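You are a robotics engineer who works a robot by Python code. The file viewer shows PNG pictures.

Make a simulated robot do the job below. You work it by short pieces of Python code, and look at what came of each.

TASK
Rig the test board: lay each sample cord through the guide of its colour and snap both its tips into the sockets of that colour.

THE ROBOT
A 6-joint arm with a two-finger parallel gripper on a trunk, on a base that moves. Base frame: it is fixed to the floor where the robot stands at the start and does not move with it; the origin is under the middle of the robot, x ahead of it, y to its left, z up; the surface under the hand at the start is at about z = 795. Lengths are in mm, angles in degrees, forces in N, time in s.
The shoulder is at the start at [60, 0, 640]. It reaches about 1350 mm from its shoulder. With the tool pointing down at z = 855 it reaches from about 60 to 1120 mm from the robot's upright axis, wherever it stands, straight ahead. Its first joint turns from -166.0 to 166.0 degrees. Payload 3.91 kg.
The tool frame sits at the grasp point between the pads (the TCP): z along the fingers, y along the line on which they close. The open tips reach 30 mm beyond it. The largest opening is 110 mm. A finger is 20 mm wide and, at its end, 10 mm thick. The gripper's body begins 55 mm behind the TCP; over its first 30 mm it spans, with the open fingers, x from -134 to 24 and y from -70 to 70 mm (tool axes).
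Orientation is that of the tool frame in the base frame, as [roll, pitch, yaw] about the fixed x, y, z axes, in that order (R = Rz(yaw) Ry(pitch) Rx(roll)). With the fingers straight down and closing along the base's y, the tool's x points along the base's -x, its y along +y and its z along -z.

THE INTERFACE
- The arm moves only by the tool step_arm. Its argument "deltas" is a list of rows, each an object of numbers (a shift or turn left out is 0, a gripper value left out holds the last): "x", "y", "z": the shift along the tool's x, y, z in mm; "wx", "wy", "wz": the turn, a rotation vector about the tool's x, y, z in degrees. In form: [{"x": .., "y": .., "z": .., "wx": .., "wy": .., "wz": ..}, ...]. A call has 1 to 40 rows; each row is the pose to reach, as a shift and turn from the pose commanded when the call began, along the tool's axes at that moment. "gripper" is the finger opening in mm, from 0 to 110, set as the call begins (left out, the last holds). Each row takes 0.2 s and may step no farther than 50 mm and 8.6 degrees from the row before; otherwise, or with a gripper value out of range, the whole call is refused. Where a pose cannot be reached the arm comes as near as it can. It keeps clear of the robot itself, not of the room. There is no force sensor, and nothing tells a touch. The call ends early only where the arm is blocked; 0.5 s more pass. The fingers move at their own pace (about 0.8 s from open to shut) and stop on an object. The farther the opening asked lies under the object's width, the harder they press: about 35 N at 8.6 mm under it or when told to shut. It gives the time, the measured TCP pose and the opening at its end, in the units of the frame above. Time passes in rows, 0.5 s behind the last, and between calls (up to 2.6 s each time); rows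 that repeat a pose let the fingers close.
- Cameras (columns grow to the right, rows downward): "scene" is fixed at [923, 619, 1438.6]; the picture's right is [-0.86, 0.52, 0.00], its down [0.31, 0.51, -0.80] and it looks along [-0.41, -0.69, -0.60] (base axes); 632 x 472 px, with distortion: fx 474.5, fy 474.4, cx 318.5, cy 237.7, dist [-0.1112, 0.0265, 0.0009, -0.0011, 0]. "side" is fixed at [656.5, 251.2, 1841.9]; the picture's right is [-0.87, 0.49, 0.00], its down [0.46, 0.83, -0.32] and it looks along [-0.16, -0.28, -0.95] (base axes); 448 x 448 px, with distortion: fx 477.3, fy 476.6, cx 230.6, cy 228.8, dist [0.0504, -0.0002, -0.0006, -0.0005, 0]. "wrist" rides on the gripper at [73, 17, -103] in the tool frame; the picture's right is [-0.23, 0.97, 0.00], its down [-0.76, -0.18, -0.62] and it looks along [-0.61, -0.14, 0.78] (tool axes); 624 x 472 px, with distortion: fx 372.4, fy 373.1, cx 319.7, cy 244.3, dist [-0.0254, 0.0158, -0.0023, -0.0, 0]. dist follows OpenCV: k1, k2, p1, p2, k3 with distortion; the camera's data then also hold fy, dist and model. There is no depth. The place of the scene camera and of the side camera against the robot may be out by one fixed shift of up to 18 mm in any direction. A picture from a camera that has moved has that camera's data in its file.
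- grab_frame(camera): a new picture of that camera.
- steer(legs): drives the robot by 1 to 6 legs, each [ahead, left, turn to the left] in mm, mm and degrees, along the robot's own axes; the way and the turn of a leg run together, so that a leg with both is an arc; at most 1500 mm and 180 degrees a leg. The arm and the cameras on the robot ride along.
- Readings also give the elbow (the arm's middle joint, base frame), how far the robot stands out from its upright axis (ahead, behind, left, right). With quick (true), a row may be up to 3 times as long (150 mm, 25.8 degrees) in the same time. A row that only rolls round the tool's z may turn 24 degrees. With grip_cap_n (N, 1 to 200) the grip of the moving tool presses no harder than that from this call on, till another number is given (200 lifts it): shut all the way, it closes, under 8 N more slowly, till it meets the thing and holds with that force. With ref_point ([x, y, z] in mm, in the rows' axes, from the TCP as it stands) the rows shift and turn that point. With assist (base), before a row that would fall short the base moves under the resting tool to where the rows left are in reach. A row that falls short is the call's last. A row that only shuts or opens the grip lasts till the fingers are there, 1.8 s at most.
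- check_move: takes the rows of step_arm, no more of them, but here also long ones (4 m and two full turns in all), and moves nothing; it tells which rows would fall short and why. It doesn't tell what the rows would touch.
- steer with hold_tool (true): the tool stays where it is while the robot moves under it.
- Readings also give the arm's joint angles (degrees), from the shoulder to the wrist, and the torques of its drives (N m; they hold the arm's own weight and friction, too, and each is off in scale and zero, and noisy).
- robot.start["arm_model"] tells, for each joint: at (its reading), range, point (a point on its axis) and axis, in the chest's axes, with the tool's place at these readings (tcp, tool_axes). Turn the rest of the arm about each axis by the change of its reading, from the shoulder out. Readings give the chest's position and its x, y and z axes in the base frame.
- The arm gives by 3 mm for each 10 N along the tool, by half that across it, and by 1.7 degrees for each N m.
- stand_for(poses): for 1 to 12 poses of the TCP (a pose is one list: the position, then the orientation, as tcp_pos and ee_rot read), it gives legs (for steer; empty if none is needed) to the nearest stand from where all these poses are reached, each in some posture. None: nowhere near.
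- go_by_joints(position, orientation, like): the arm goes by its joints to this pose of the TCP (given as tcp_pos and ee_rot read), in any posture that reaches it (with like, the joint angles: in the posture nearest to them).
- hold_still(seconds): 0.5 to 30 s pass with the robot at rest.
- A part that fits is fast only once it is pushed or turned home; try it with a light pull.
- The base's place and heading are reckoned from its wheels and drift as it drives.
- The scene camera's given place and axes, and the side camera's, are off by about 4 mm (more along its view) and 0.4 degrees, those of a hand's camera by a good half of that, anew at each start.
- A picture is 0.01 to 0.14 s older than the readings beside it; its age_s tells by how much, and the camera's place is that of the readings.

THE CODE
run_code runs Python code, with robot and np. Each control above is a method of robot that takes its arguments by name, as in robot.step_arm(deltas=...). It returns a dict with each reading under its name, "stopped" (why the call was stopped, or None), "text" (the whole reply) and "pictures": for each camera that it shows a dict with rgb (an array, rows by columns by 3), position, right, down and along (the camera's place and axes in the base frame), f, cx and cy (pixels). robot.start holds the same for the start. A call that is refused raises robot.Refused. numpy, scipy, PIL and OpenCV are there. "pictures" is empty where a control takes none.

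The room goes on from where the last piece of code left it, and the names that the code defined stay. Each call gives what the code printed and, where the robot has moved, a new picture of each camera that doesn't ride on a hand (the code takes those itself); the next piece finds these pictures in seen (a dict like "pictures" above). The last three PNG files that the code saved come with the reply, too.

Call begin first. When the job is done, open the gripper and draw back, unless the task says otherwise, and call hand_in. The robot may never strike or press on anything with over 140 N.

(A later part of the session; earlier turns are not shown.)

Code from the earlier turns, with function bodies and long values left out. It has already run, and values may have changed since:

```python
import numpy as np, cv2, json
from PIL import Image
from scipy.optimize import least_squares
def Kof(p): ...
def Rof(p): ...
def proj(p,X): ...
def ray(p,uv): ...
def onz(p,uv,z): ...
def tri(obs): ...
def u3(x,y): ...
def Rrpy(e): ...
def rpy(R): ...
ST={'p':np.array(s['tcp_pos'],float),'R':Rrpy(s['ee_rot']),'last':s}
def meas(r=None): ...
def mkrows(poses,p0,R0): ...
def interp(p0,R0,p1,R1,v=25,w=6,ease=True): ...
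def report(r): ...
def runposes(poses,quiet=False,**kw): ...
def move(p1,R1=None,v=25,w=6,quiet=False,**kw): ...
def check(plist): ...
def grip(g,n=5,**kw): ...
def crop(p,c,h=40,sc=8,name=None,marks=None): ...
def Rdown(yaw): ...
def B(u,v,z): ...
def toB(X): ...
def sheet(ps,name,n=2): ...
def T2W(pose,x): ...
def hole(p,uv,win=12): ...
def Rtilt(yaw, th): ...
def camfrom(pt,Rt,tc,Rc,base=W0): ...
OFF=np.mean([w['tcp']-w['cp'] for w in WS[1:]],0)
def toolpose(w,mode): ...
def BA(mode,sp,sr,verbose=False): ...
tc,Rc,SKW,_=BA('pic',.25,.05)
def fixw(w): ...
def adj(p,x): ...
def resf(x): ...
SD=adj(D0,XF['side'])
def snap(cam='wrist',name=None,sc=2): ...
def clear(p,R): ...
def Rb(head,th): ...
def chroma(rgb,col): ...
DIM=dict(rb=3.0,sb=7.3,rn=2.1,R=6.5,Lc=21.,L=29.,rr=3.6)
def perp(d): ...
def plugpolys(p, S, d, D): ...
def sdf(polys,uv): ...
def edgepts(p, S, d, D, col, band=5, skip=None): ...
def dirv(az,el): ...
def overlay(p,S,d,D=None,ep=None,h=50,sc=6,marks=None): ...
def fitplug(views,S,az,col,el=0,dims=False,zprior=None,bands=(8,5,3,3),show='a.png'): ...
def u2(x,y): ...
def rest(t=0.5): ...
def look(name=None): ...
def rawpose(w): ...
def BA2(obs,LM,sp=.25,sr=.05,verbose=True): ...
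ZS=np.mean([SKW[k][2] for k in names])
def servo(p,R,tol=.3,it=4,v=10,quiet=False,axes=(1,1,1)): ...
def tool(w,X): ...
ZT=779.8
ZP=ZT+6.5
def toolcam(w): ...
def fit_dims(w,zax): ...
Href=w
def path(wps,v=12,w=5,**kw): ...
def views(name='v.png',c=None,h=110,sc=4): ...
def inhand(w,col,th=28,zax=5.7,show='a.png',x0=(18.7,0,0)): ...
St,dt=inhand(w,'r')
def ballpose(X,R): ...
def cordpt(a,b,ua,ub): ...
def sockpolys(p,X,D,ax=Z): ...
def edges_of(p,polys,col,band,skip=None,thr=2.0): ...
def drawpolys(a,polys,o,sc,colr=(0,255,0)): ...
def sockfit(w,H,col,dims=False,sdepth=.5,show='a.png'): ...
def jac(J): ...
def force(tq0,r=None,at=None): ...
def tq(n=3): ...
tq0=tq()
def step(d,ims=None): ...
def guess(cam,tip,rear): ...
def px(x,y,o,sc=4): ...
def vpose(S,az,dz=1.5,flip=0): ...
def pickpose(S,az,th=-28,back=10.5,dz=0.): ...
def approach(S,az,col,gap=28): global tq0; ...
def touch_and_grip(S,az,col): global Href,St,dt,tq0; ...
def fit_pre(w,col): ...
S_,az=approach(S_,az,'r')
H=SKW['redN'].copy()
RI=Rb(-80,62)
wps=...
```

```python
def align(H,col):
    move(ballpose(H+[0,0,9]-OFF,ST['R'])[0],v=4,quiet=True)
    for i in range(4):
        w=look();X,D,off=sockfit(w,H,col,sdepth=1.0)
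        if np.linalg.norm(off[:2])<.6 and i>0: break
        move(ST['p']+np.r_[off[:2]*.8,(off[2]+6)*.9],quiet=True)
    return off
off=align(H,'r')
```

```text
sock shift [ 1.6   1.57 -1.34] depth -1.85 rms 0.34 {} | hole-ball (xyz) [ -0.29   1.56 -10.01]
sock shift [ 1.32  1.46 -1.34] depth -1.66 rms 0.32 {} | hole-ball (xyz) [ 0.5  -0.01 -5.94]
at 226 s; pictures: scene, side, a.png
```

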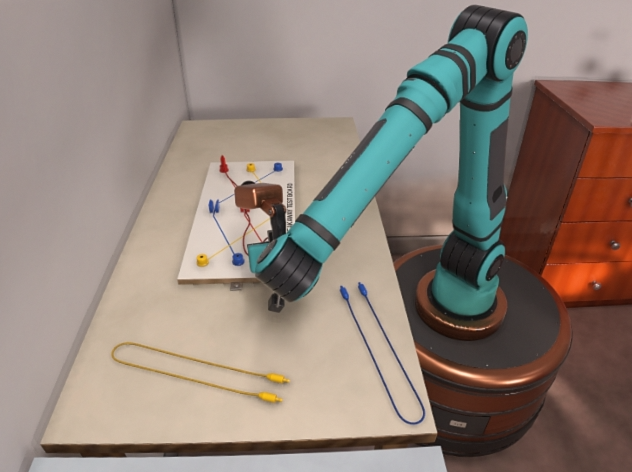

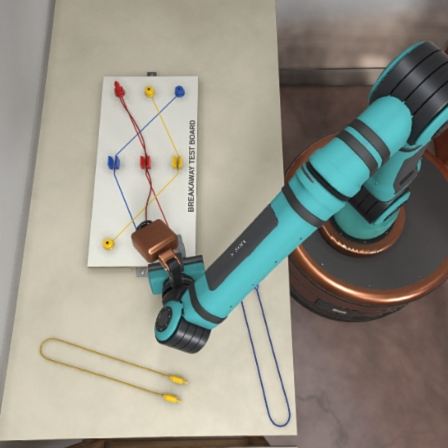

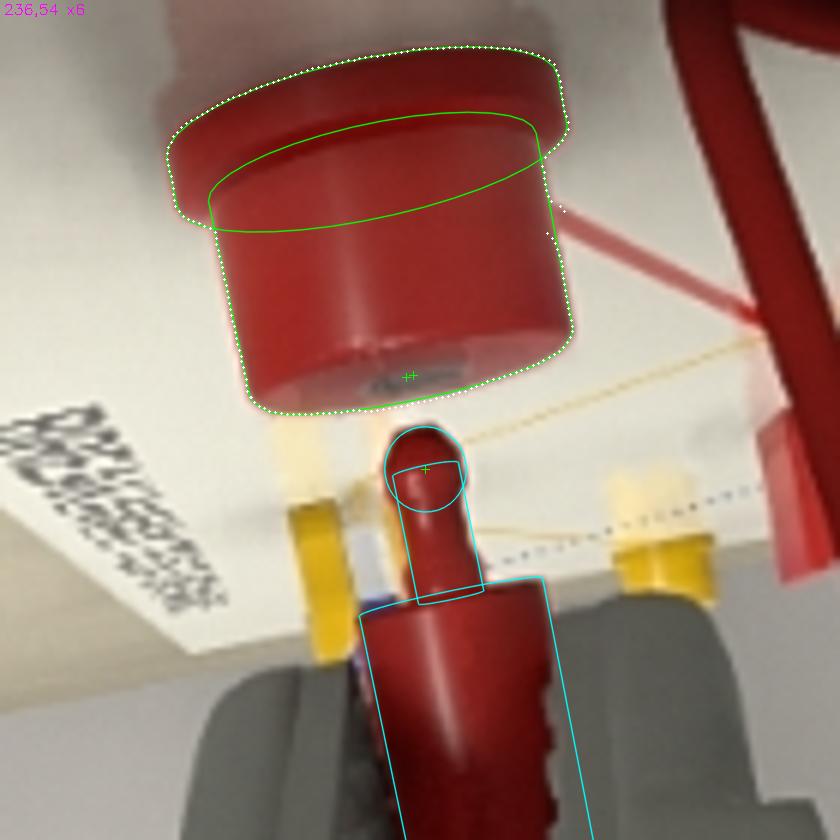

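```python
def press(off,Fmax=19):
    global tq0
    tq0=tq(3);ims=[];z0=ST['p'][2];gap=-off[2];lat=np.r_[off[:2]*.6,0]
    for i in range(20):
        dz=-2.5 if i==0 else -1.6
        w,F=step(lat+[0,0,dz],ims)
        lat=np.r_[np.clip(F[:2]*.15,-.6,.6),0] if np.linalg.norm(F[:2])>2 else np.zeros(3)
        depth=z0-ST['p'][2]-gap
        if np.linalg.norm(F)>Fmax or depth>18: break
    print('ball centre commanded below the top by',round(depth,1),'less give',round(depth-F[2]*.3,1))
    sheet([ims[0],ims[min(2,len(ims)-1)],ims[len(ims)//2],ims[-min(3,len(ims))],ims[-min(2,len(ims))],ims[-1]],'b.png',3)
    return F
F=press(off)
```

```text
cmd ball z-ZS 2.9 pic-cmd [ 1.53 -0.47 -0.65] F [ 0.29 -0.06 -0.07]
cmd ball z-ZS 1.3 pic-cmd [ 1.25 -1.78 -0.64] F [ 0.48 -1.58  1.39]
cmd ball z-ZS -0.3 pic-cmd [ 0.62 -2.01 -1.02] F [-0.26 -3.66  0.8 ]
cmd ball z-ZS -1.9 pic-cmd [ 0.42 -0.68 -0.36] F [-2.2  -2.4   2.72]
cmd ball z-ZS -3.5 pic-cmd [ 0.8  -0.92 -0.75] F [ 0.82 -1.36  2.32]
cmd ball z-ZS -5.1 pic-cmd [1.04 0.43 0.15] F [ 0.82 -3.14  5.44]
cmd ball z-ZS -6.7 pic-cmd [0.88 0.99 2.08] F [-1.15 -0.9   6.92]
cmd ball z-ZS -8.3 pic-cmd [1.39 0.53 0.64] F [-1.35  0.07  7.04]
cmd ball z-ZS -9.9 pic-cmd [1.34 0.68 1.34] F [-1.48 -0.11  7.05]
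cmd ball z-ZS -11.5 pic-cmd [ 1.02 -0.5   2.1 ] F [ 1.08 -1.86  6.45]
cmd ball z-ZS -13.1 pic-cmd [0.   0.28 2.77] F [ 0.39  0.27 10.92]
cmd ball z-ZS -14.7 pic-cmd [0.9  0.06 5.76] F [-0.14  0.41 14.15]
cmd ball z-ZS -16.3 pic-cmd [ 1.18 -0.11  6.06] F [-0.37 -0.47 20.11]
ball centre commanded below the top by 15.8 less give 9.7
at 240 s; pictures: scene, side, b.png
```

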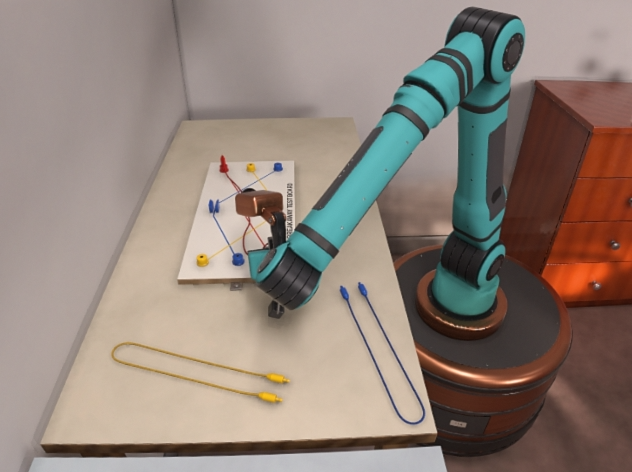

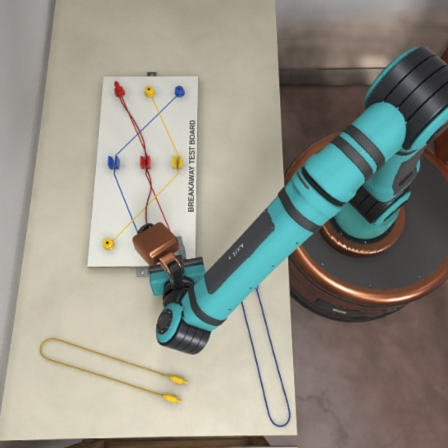

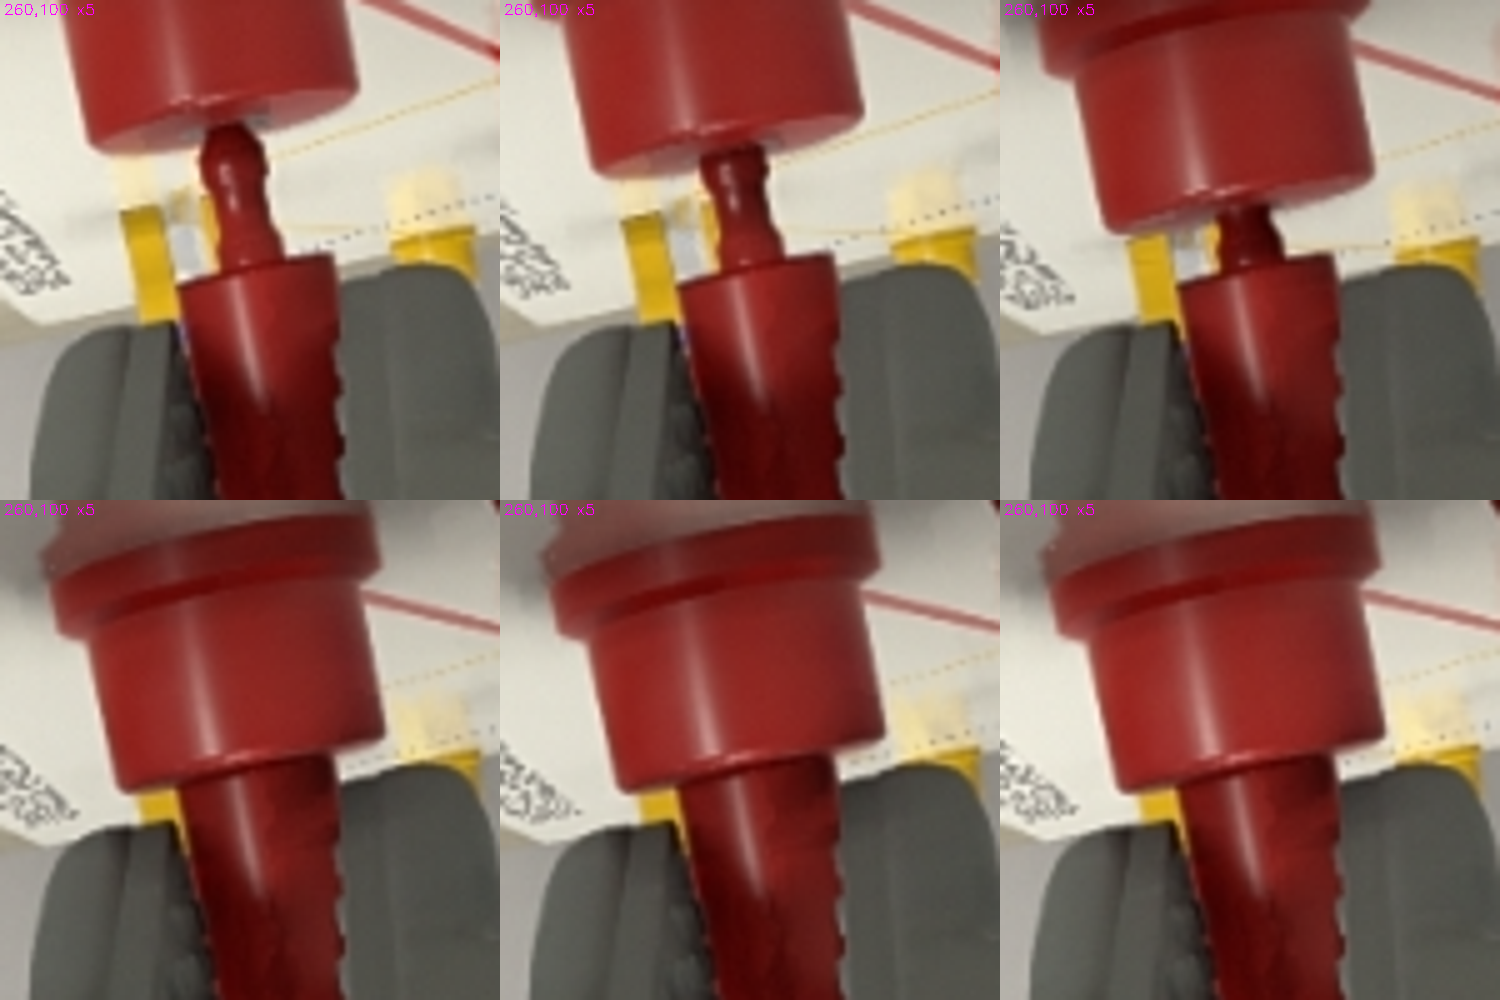

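```python
def pulltest(F):
    ims=[];w,F=step([0,0,F[2]*.28],ims)
    for i in range(8):
        w,F=step([0,0,.7],ims)
        if F[2]<-2.5: break
    sheet([ims[0],ims[-1]],'b.png');w,F2=step([0,0,-1.8]);return F
def release():
    grip(26,n=4);move(ST['p']-ST['R'][:,2]*35,v=6);return look('w.png')
Fp=pulltest(F)
w=release()
```

```text
cmd ball z-ZS -10.7 pic-cmd [1.56 0.19 1.58] F [-0.33  1.14  6.01]
cmd ball z-ZS -10.0 pic-cmd [ 0.81 -0.54 -0.56] F [-0.79  0.7   3.05]
cmd ball z-ZS -9.3 pic-cmd [ 0.03  0.16 -0.34] F [0.02 1.72 2.25]
cmd ball z-ZS -8.6 pic-cmd [ 1.83  0.27 -0.8 ] F [ 0.17  2.92 -0.64]
cmd ball z-ZS -7.9 pic-cmd [ 1.4   0.15 -1.09] F [ 0.14  3.12 -2.58]
cmd ball z-ZS -9.7 pic-cmd [0.09 0.39 0.27] F [-0.71  1.88  2.45]
t 246.4 tcp [617.  -54.7 834.8] err [-0.35 -0.78  1.3 ] rot err [0.06 0.18 0.21] gap 26.6 J [-10.9, 10.1, 0.0, 115.6, -50.8, 94.1, 134.5]  
t 248.5 tcp [624.8 -25.6 852.5] err [-2.18 -1.04  2.57] rot err [0.06 0.18 0.21] gap 26.6 J [-13.3, 10.5, 0.0, 113.1, -49.5, 97.0, 134.1]
at 249 s; pictures: scene, side, b.png, w.png
```

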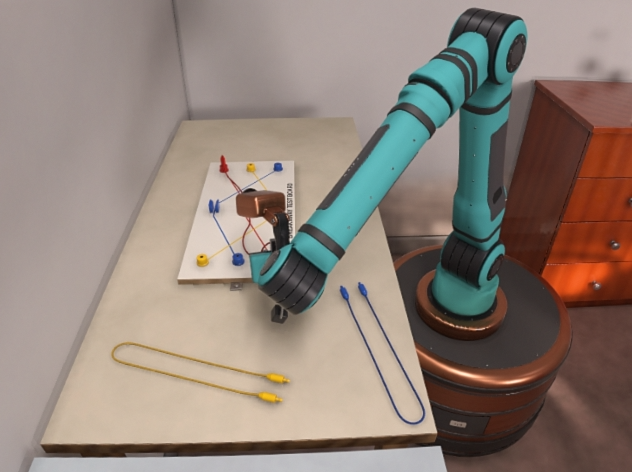

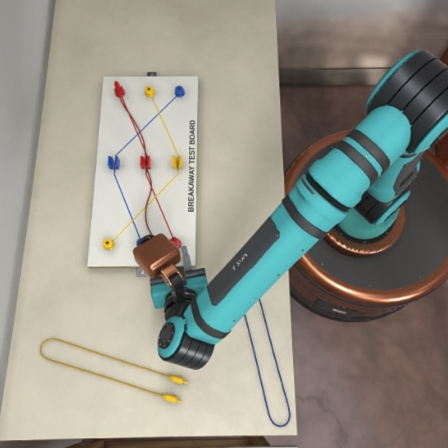

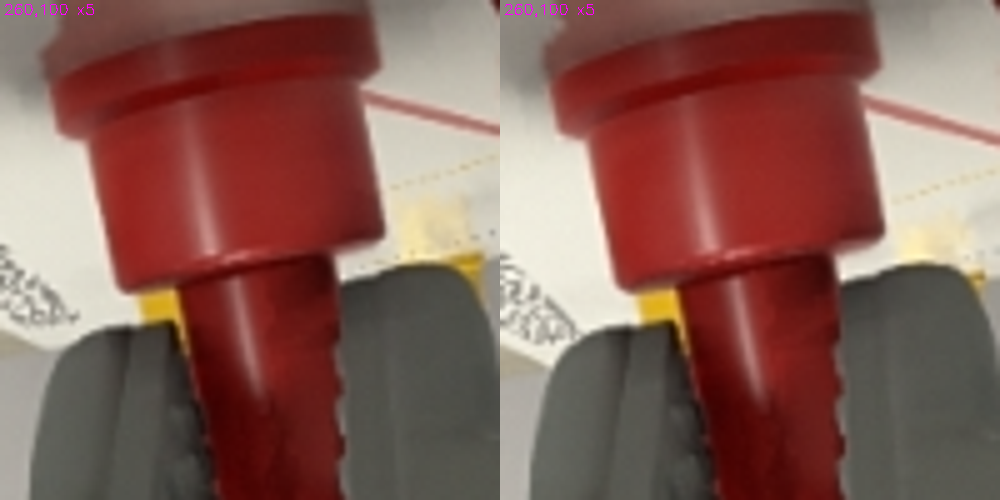

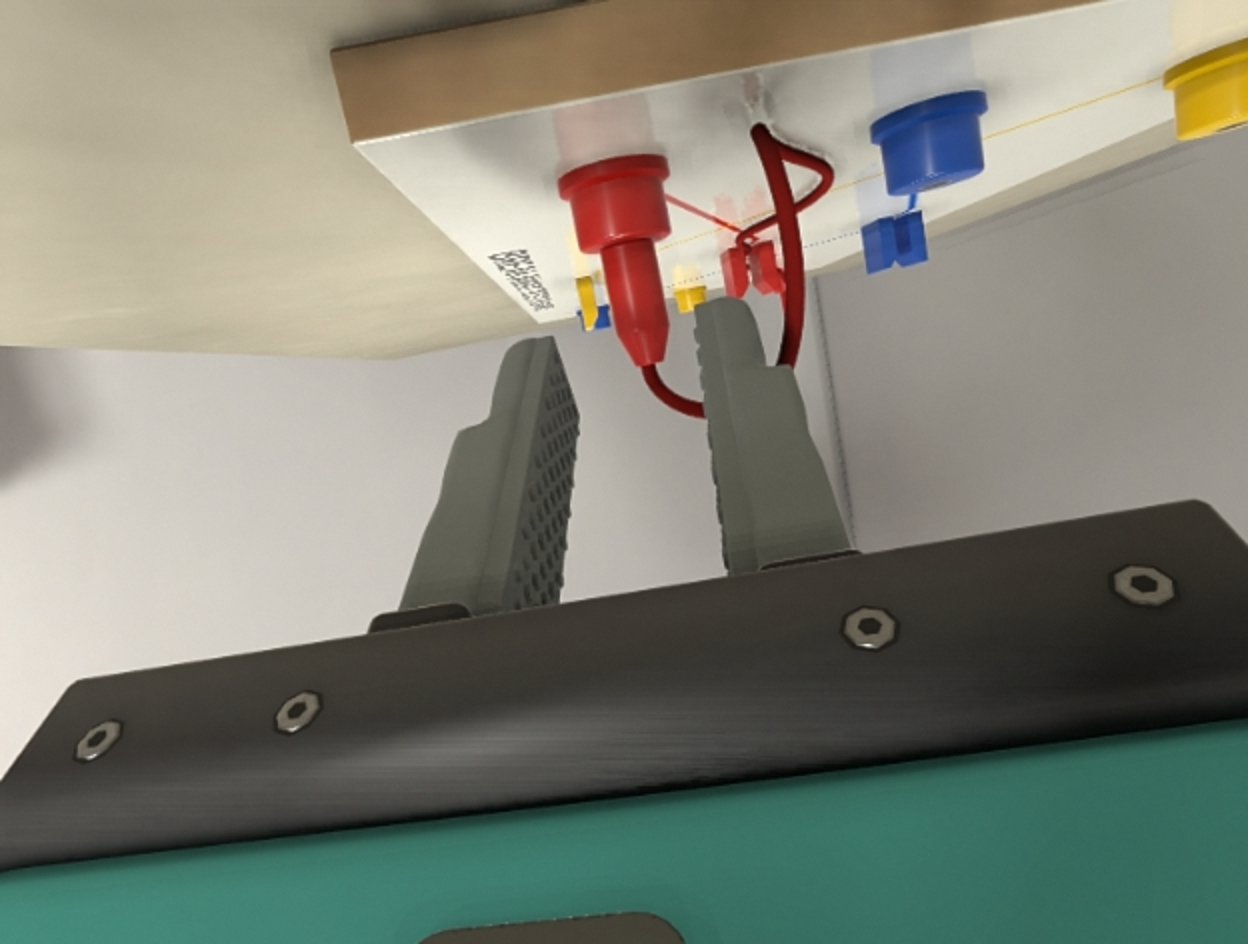

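```python
path([(ST['p']-ST['R'][:,2]*30+[0,0,60],ST['R']),(B(-80,420,950),Rb(-40,10)),(B(-70,485,900),Rb(-15,-20))],v=20,w=6)
a,b=views()
S_,az=approach(B(-96.5,493.5,ZP),164.8,'y')
```

```text
t 254.2 tcp [746.3 170.7 902.7] err [-1.35 -0.68  2.7 ] rot err [-0.07 -0.07  0.16] gap 26.6 J [-9.5, 15.4, 0.0, 89.8, 15.7, 87.0, 50.0]  
{'lamp': ([59.0, 462.0, 791.0], 'umax', 103), 'cam': ([-95.0, 501.0, 933.0], 'umax', -81), 'body': ([-46.0, 407.0, 849.0], 'umax', 69)}
plug [-96.37 493.97 786.3 ] az 162.14 el 0.01 rms 0.22 [183] {}
plug [-96.93 494.2  786.4 ] az 162.22 el 0.02 rms 0.26 [210] {}
  err [-0.46  2.42  0.  ] tool [ 8.55  1.48 41.1 ]
plug [-95.93 494.68 786.26] az 162.16 el 0.04 rms 0.26 [209] {}
  err [0.02 0.05 0.  ] tool [ 6.8   0.15 40.08]
at 260 s; pictures: scene, side, v.png, w.png
```

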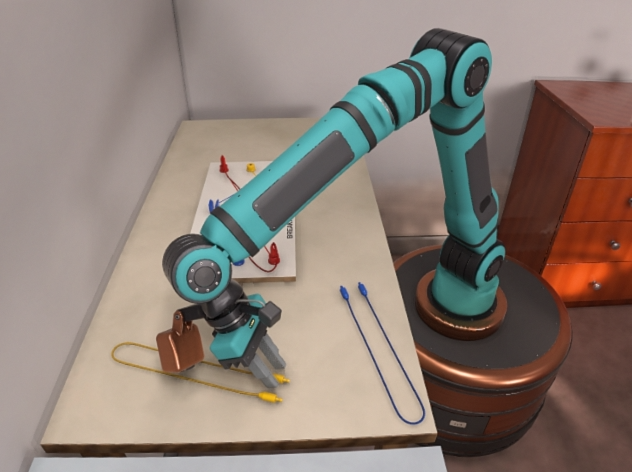

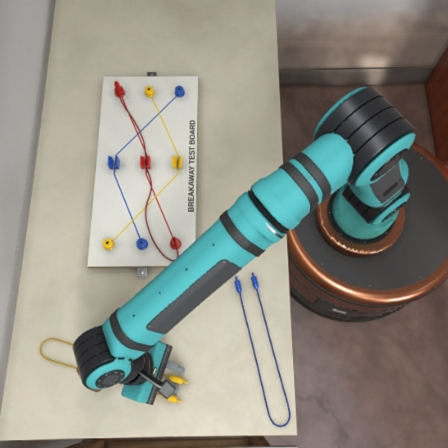

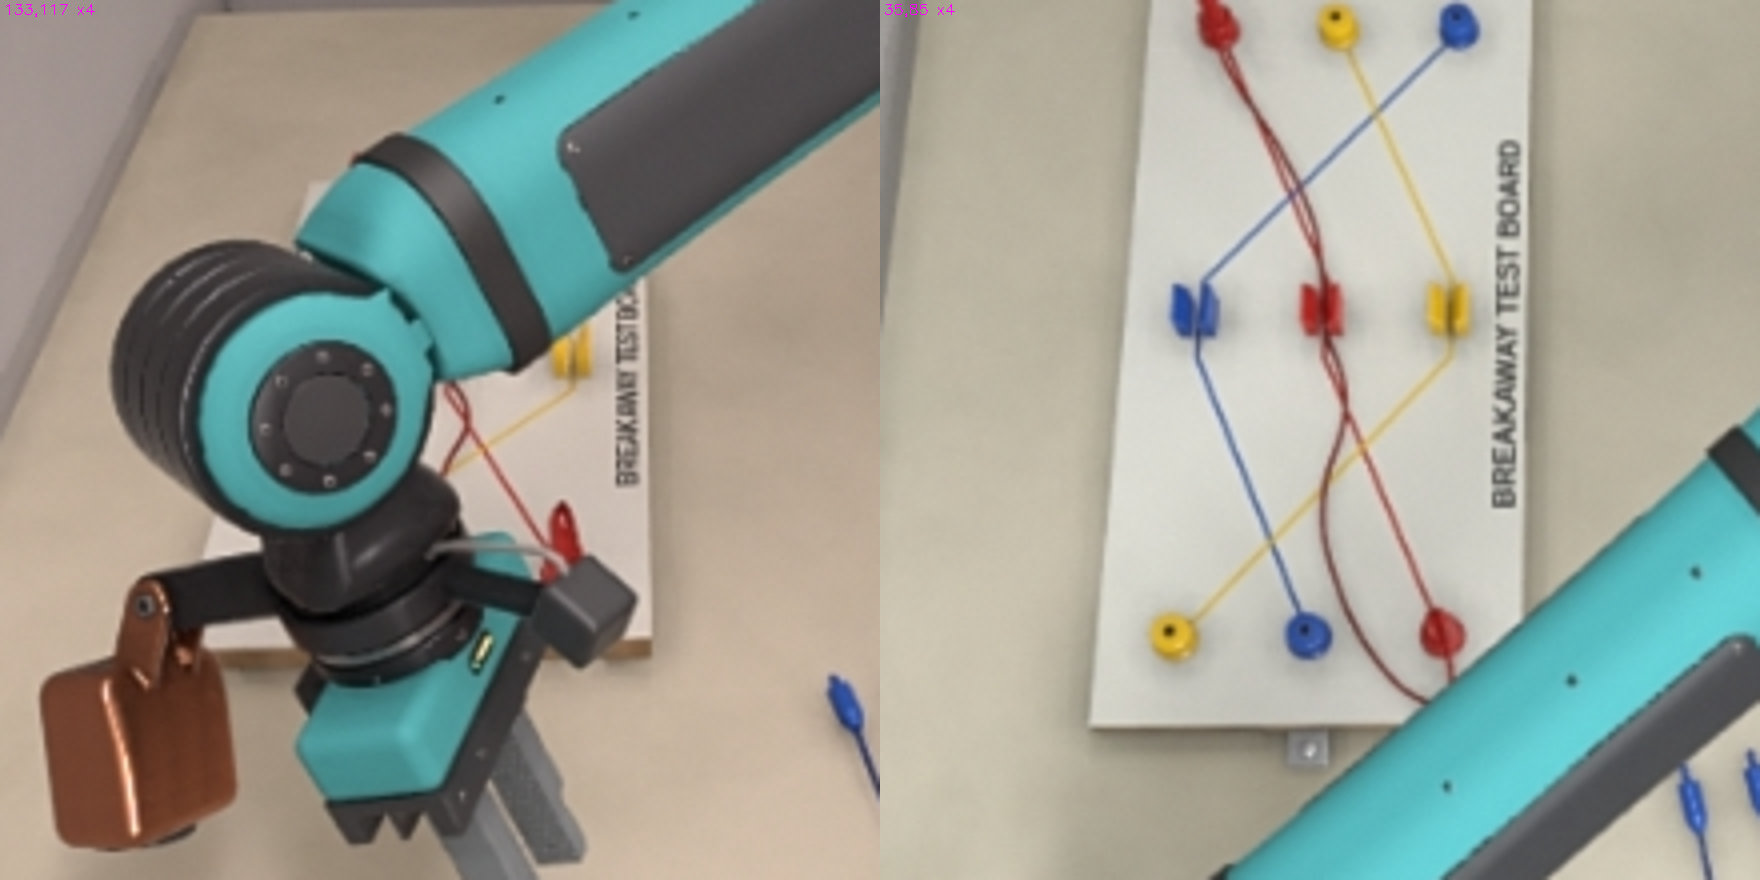

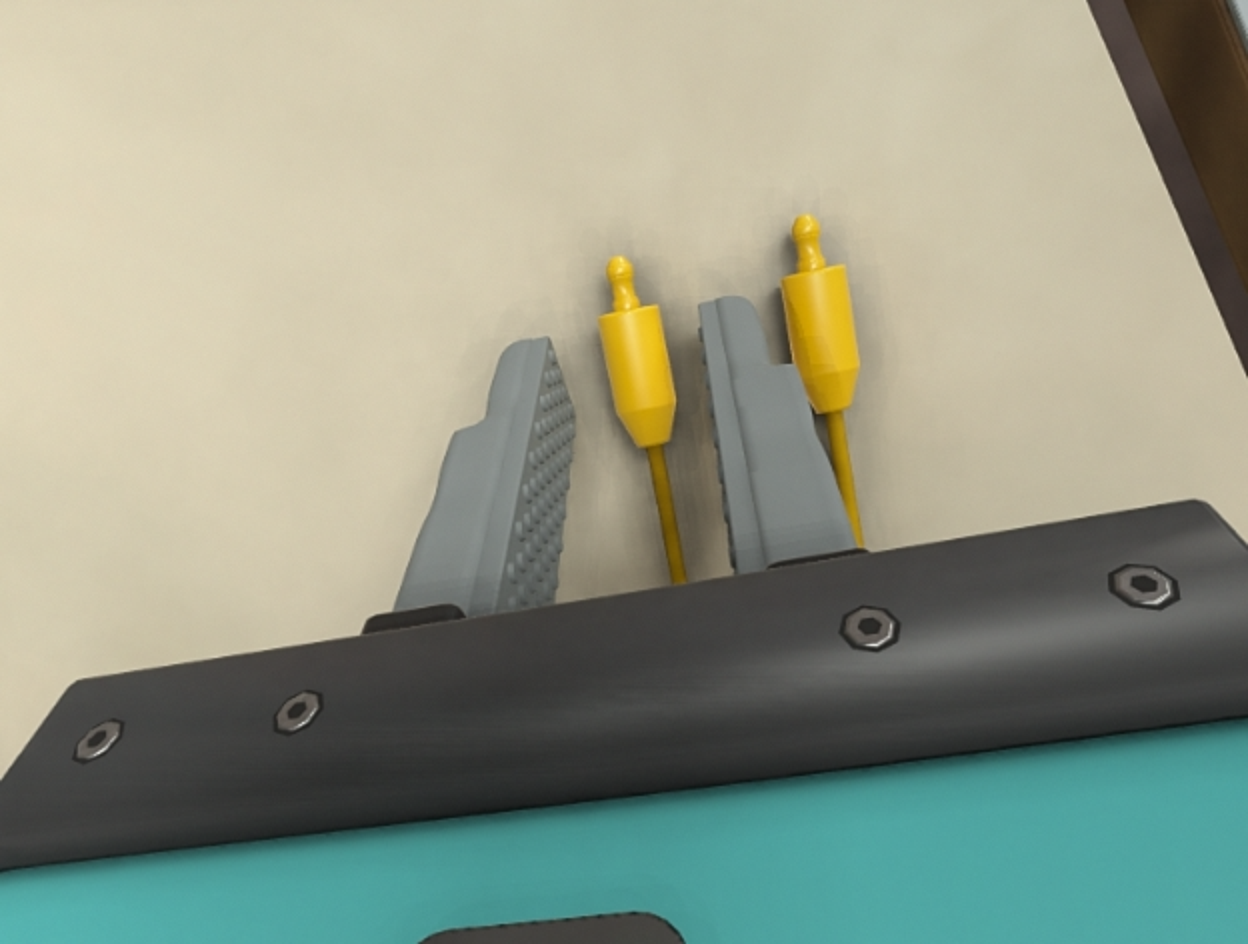

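```python
touch_and_grip(S_,az,'y')
path([(B(-60,480,880),Rb(-15,-10)),(B(10,370,900),Rb(35,-10)),(B(35,270,880),Rb(70,-10)),(B(35,190,868),Rb(85,-10)),(B(5,130,866),Rb(75,-10))],v=12,w=5)
views(c=B(0,200,800),h=130,sc=3);
```

```text
corner z 782.5 F [ 0.33 -0.13  0.31]
  corner z 781.5 F [-0.18  0.3  -0.89]
  corner z 780.5 F [-0.26  0.13 -0.19]
  corner z 779.5 F [-0.25  0.21  2.21]
  corner z 778.5 F [0.78 0.78 3.42]
  F [ 1.07 -0.26  1.05]
  pre-grip s,y,yaw,h [19.82  0.1   0.    5.48] 0.27
t 271.0 tcp [746.  174.9 811.6] err [-0.31 -0.97  2.86] rot err [ 0.   -0.    0.14] gap 11.8 J [-8.1, 19.3, 0.0, 95.5, 22.4, 82.9, 47.5]  
inhand [19.24 -0.03  0.  ] S [ 9.76 -0.03 33.82] rms 0.39 82
t 281.6 tcp [ 645.7 -179.1  867.4] err [-0.52 -2.11  1.4 ] rot err [0.28 0.01 0.13] gap 11.8 J [14.2, 5.1, 0.0, 106.0, -8.8, 73.8, -58.3]
at 282 s; pictures: scene, side, a.png, v.png
```

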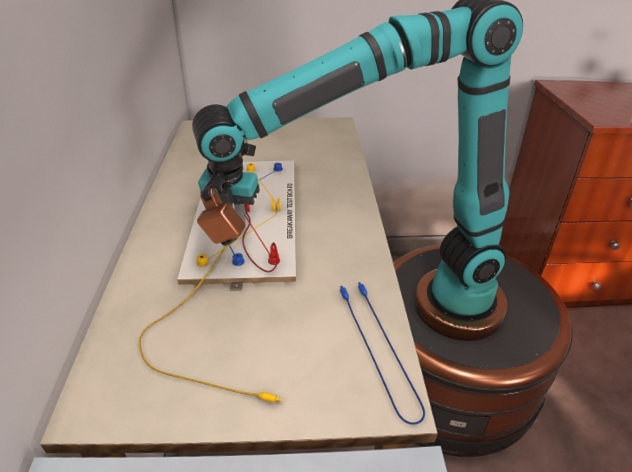

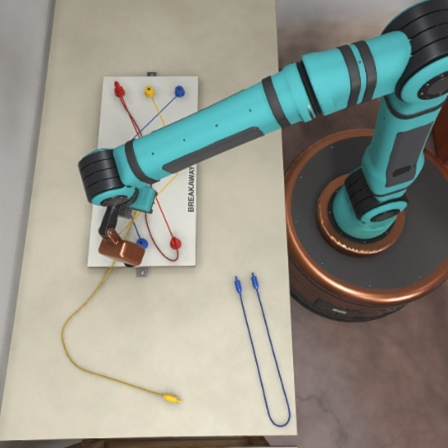

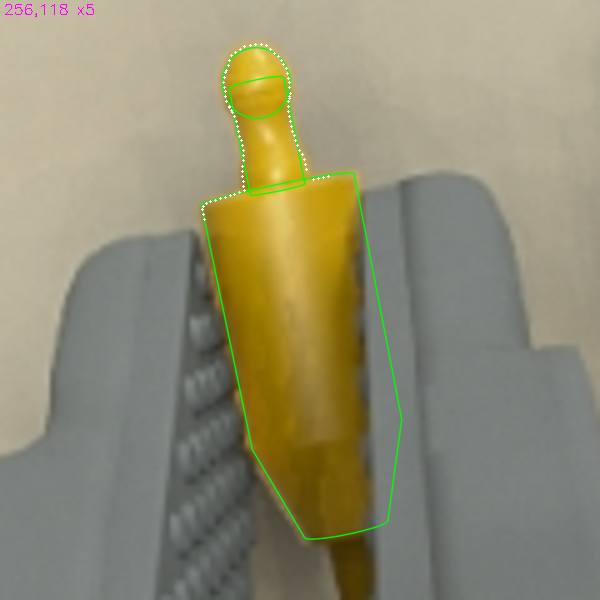

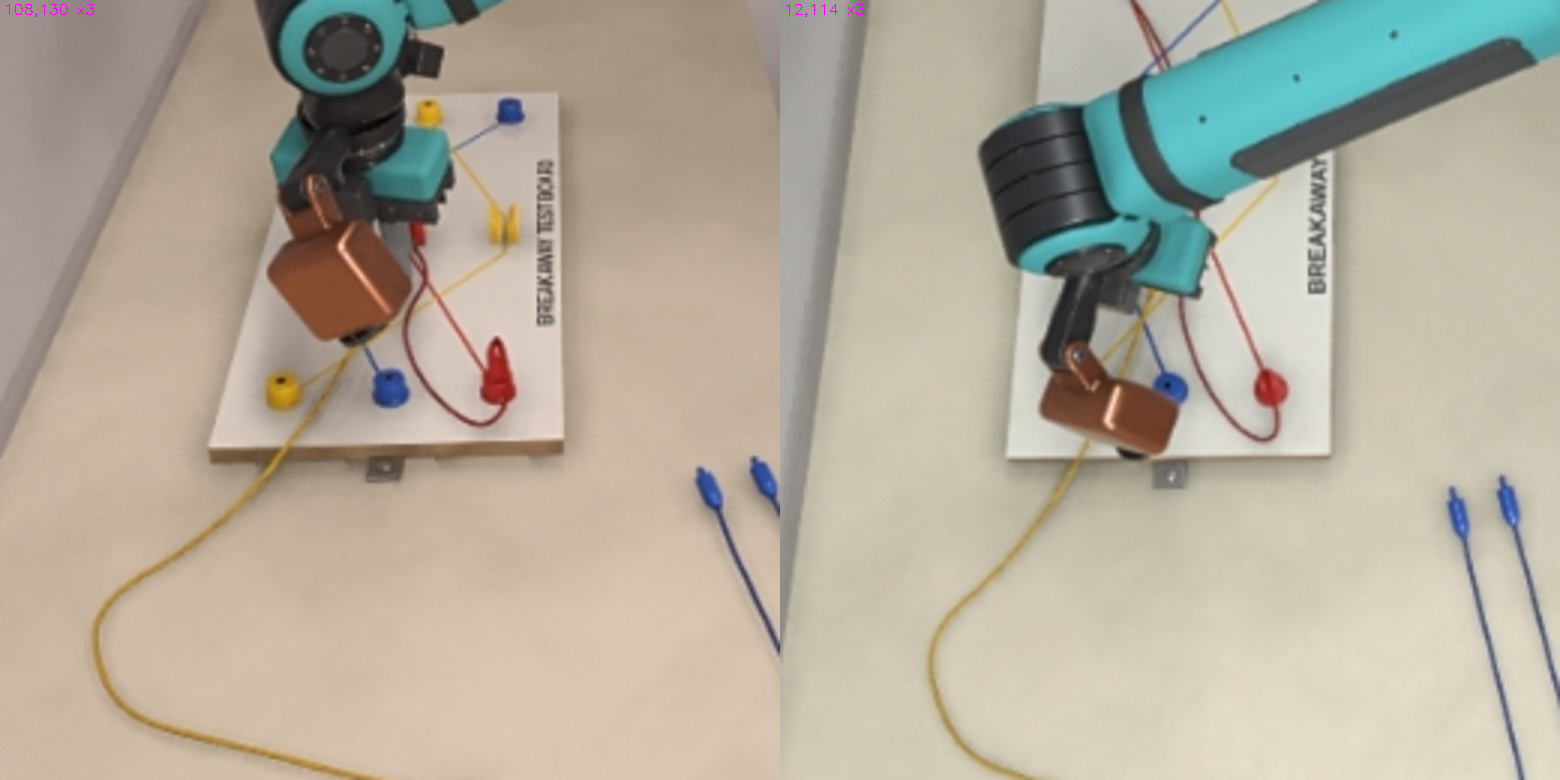

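```python
print(toB(onz(SD,[u3(516,467),u3(547,467),u3(517,500),u3(545,500)],820)), toB(onz(SD,[u3(533,473),u3(533,507)],795)))
wps=[(B(-45,70,866),Rb(75,-10)),(B(-74,20,866),Rb(80,-12)),(B(-81,-35,862),Rb(85,-20)),(B(-81,-38,836),Rb(85,-20))]
print(clear(*wps[-1]))
path(wps,v=7,w=4);rest(1)
views(c=B(-30,60,800),h=70,sc=6);
```

```text
[[-62.73 -11.99 820.  ]
 [-87.01 -11.83 820.  ]
 [-64.3   16.66 820.  ]
 [-86.05  16.81 820.  ]] [[-73.29 -19.68 795.  ]
 [-74.01  10.49 795.  ]]
{'lamp': ([-79.0, 98.0, 835.0], 'umax', -51), 'cam': ([-93.0, -79.0, 952.0], 'umax', -93), 'body': ([-8.0, -3.0, 879.0], 'umax', -6)}
t 288.9 tcp [ 491.  -285.7  838.3] err [-0.11 -1.19  2.3 ] rot err [-0.24 -0.18 -0.03] gap 11.8 J [25.8, -3.7, 0.0, 120.2, -21.7, 67.4, -73.5]
at 290 s; pictures: scene, side, v.png
```

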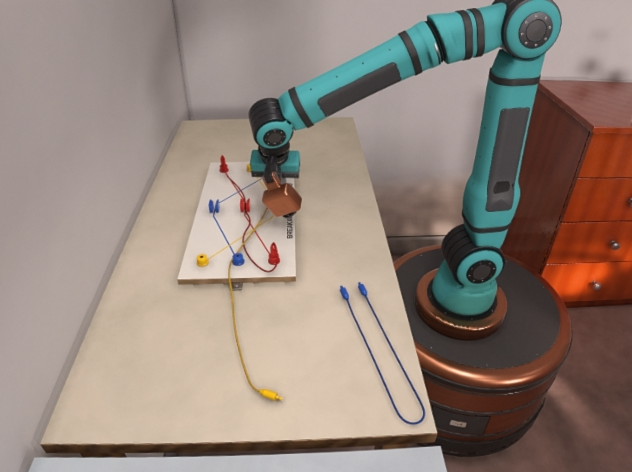

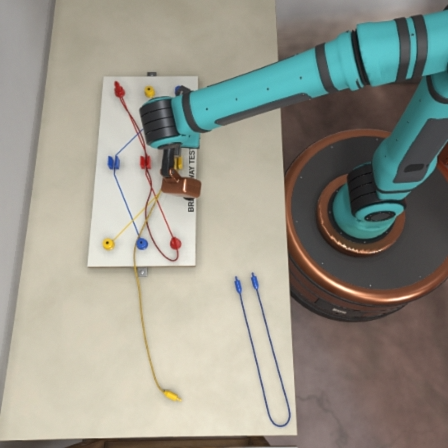

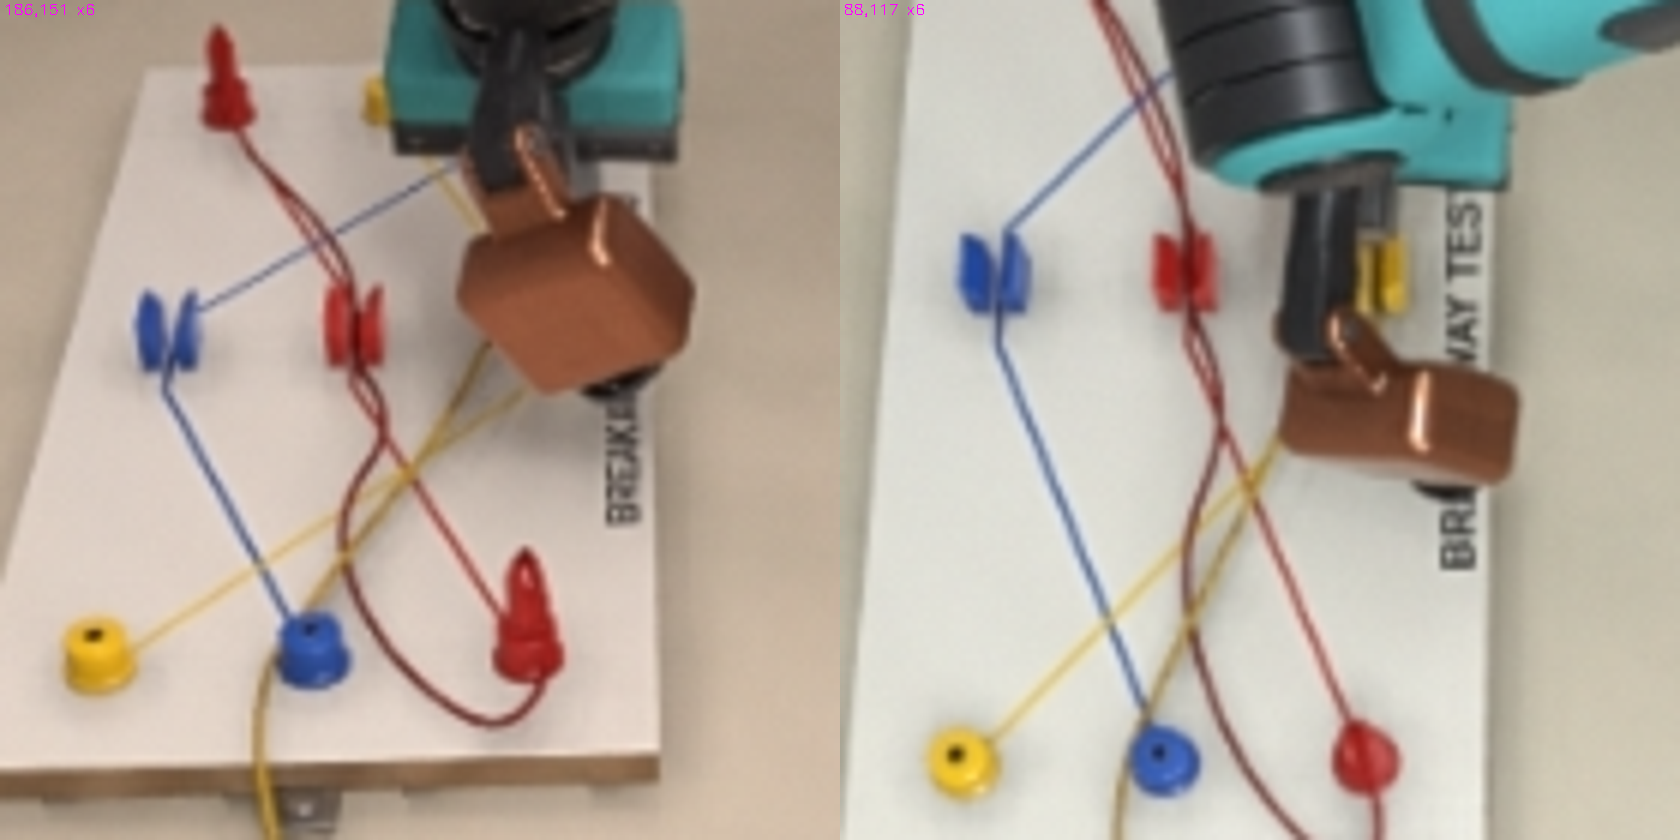

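```python
path([(B(-95,-60,836),Rb(80,-18)),(B(-100,-105,837),Rb(85,-12))],v=5,w=3);rest(1)
views(c=B(-50,20,800),h=50,sc=8);
```

```text
t 293.9 tcp [ 442.4 -336.6  838.4] err [-0.33 -1.99  1.4 ] rot err [ 0.    0.   -0.14] gap 11.8 J [36.6, -5.4, 0.0, 120.9, -13.4, 64.4, -87.5]
at 295 s; pictures: scene, side, v.png
```

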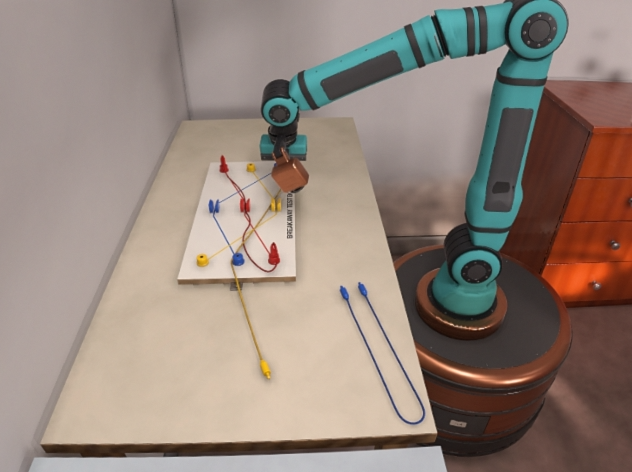

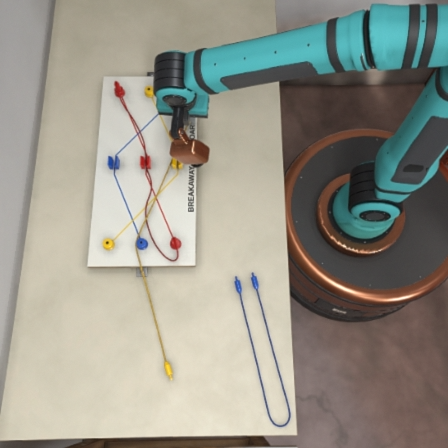

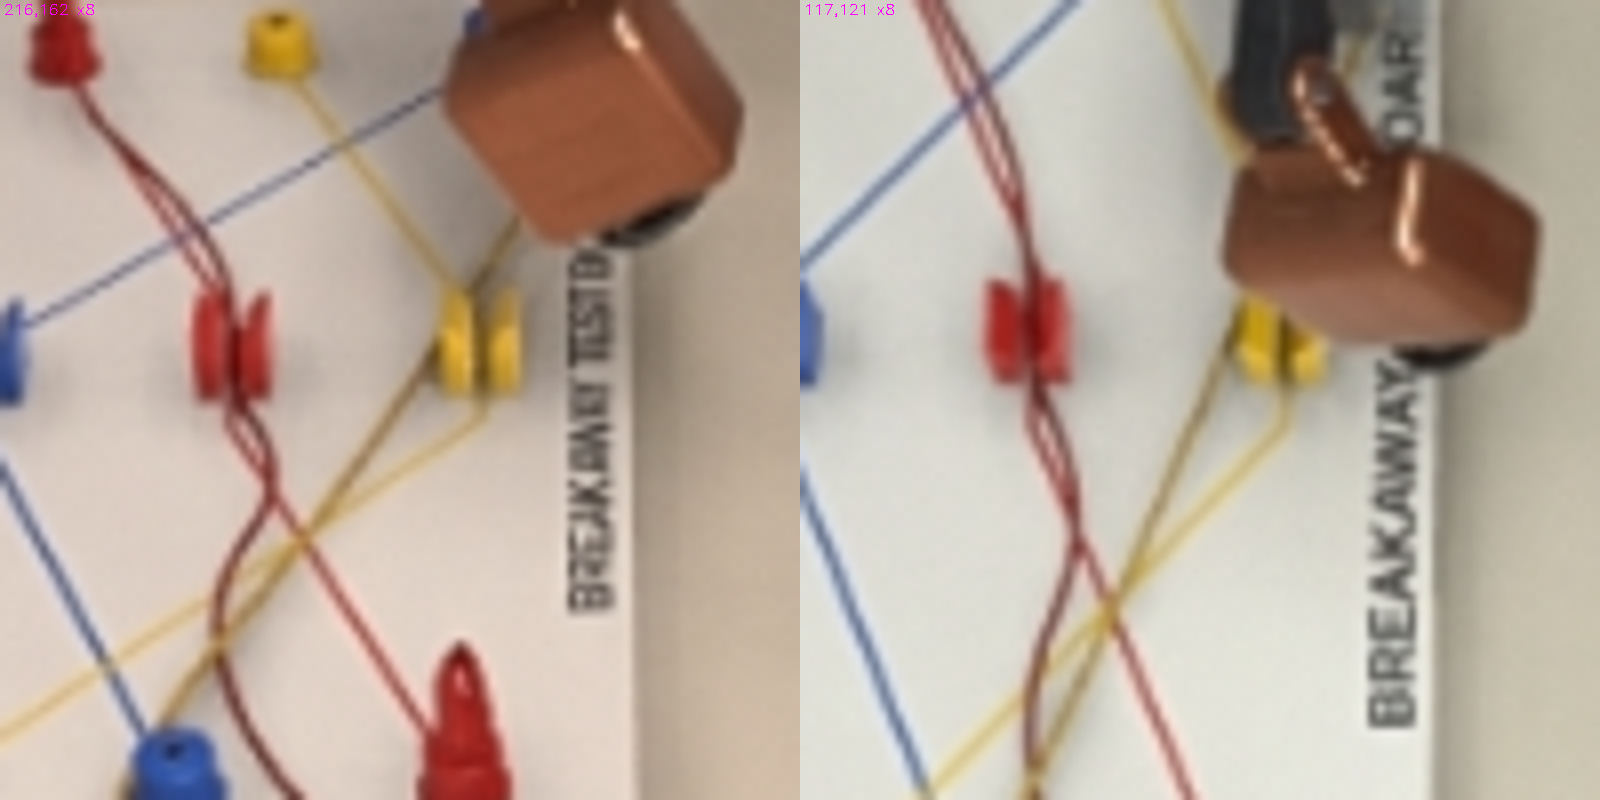

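```python
path([(B(-125,-150,842),Rb(70,-10)),(B(-170,-240,845),Rb(67,-10))],v=8,w=3);rest(1)
a,b=views(c=B(-30,120,800),h=110,sc=4)
```

```text
t 300.1 tcp [ 316.5 -422.3  847.2] err [-0.8  -1.71  2.2 ] rot err [ 0.29  0.11 -0.19] gap 11.8 J [54.7, -7.2, 0.0, 121.5, -10.8, 65.6, -89.0]
at 301 s; pictures: scene, side, v.png
```

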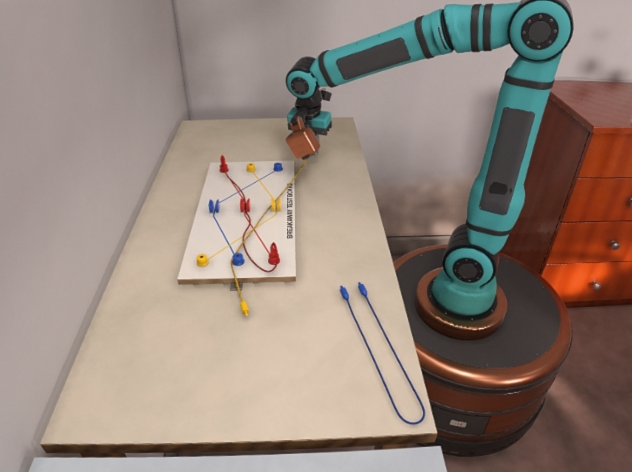

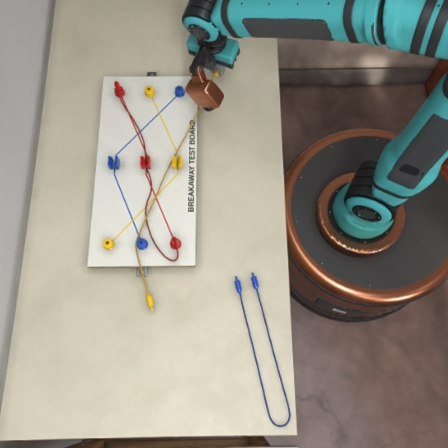

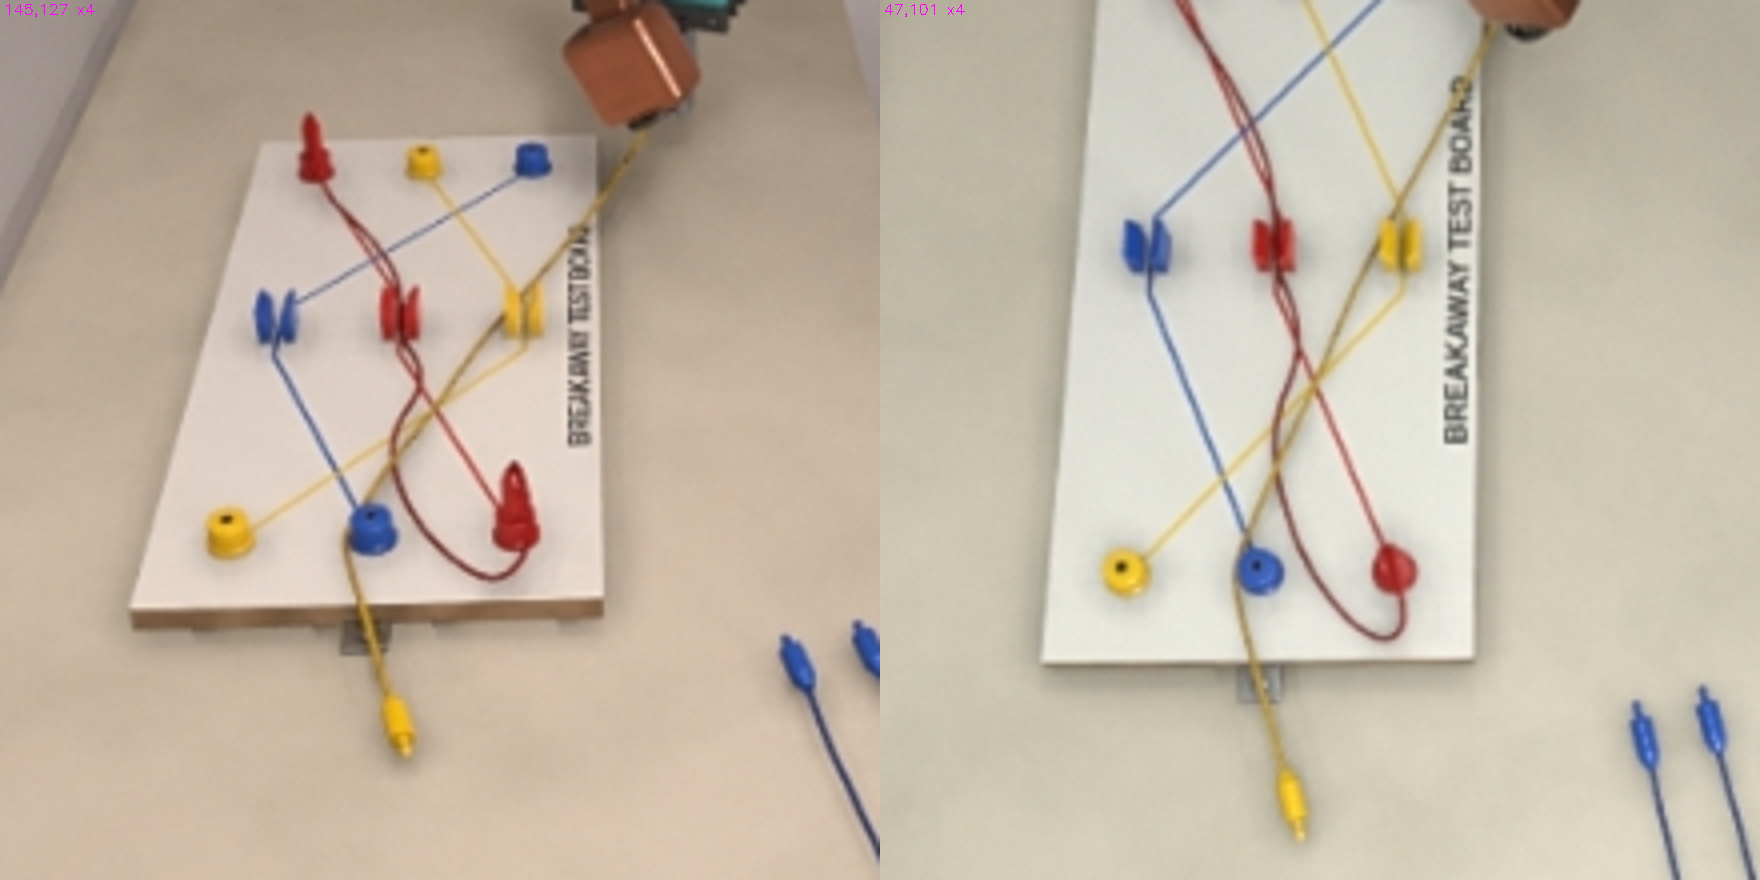

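```python
def rearpose(X,R): return X-R@(St-dt*28)-OFF,R
def hang(P0,toward,l,h,th,extra=8):
    # P0: touchdown (u,v); hanging length l; height h over the board
    a=(l*l-h*h)/(2*h);x=a*np.arcsinh(l/a)+extra
    d=np.array(toward,float)-P0;d/=np.linalg.norm(d);q=P0+d*x
    head=np.degrees(np.arctan2(-d[1],-d[0]))
    return rearpose(B(q[0],q[1],795+h),Rb(head,th)),a,q
hook=np.array([14,200.]);d27=np.array([-np.sin(np.radians(27)),-np.cos(np.radians(27))]);d23=np.array([-np.sin(np.radians(23)),-np.cos(np.radians(23))])
LE=452
wps=[]
for s0,h,dd in [(250,90,d23),(170,190,d23),(90,260,d23),(50,290,d27),(100,255,d27),(135,235,d27)]:
    q,a_,uv=hang(hook+dd*s0,hook+dd*500,LE-s0,h,5);wps.append(q);print(s0,h,round(a_),uv)
Ptd=hook+d27*135
q,a_,uv=hang(Ptd,(-75,0),LE-135,235,5);wps.append(q);print(Ptd,a_,uv)
path(wps,v=10,w=3);rest(1.5)
a,b=views(c=B(-40,40,800),h=70,sc=6)
```

```text
250 90 182 [-154.84 -197.75]
170 190 114 [-128.56 -135.85]
90 260 122 [-110.48  -93.26]
50 290 134 [-122.81  -68.5 ]
100 255 115 [-131.15  -84.87]
135 235 96 [-134.29  -91.04]
[-47.29  79.71] 96.3063829787234 [-110.22 -101.3 ]
t 311.3 tcp [ 422.3 -338.5 1049.1] err [-1.84 -0.57  2.2 ] rot err [ 0.07 -0.07  0.03] gap 11.8 J [45.3, -9.9, 0.0, 102.4, 5.3, 87.1, -88.2]
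at 313 s; pictures: scene, side, v.png
```

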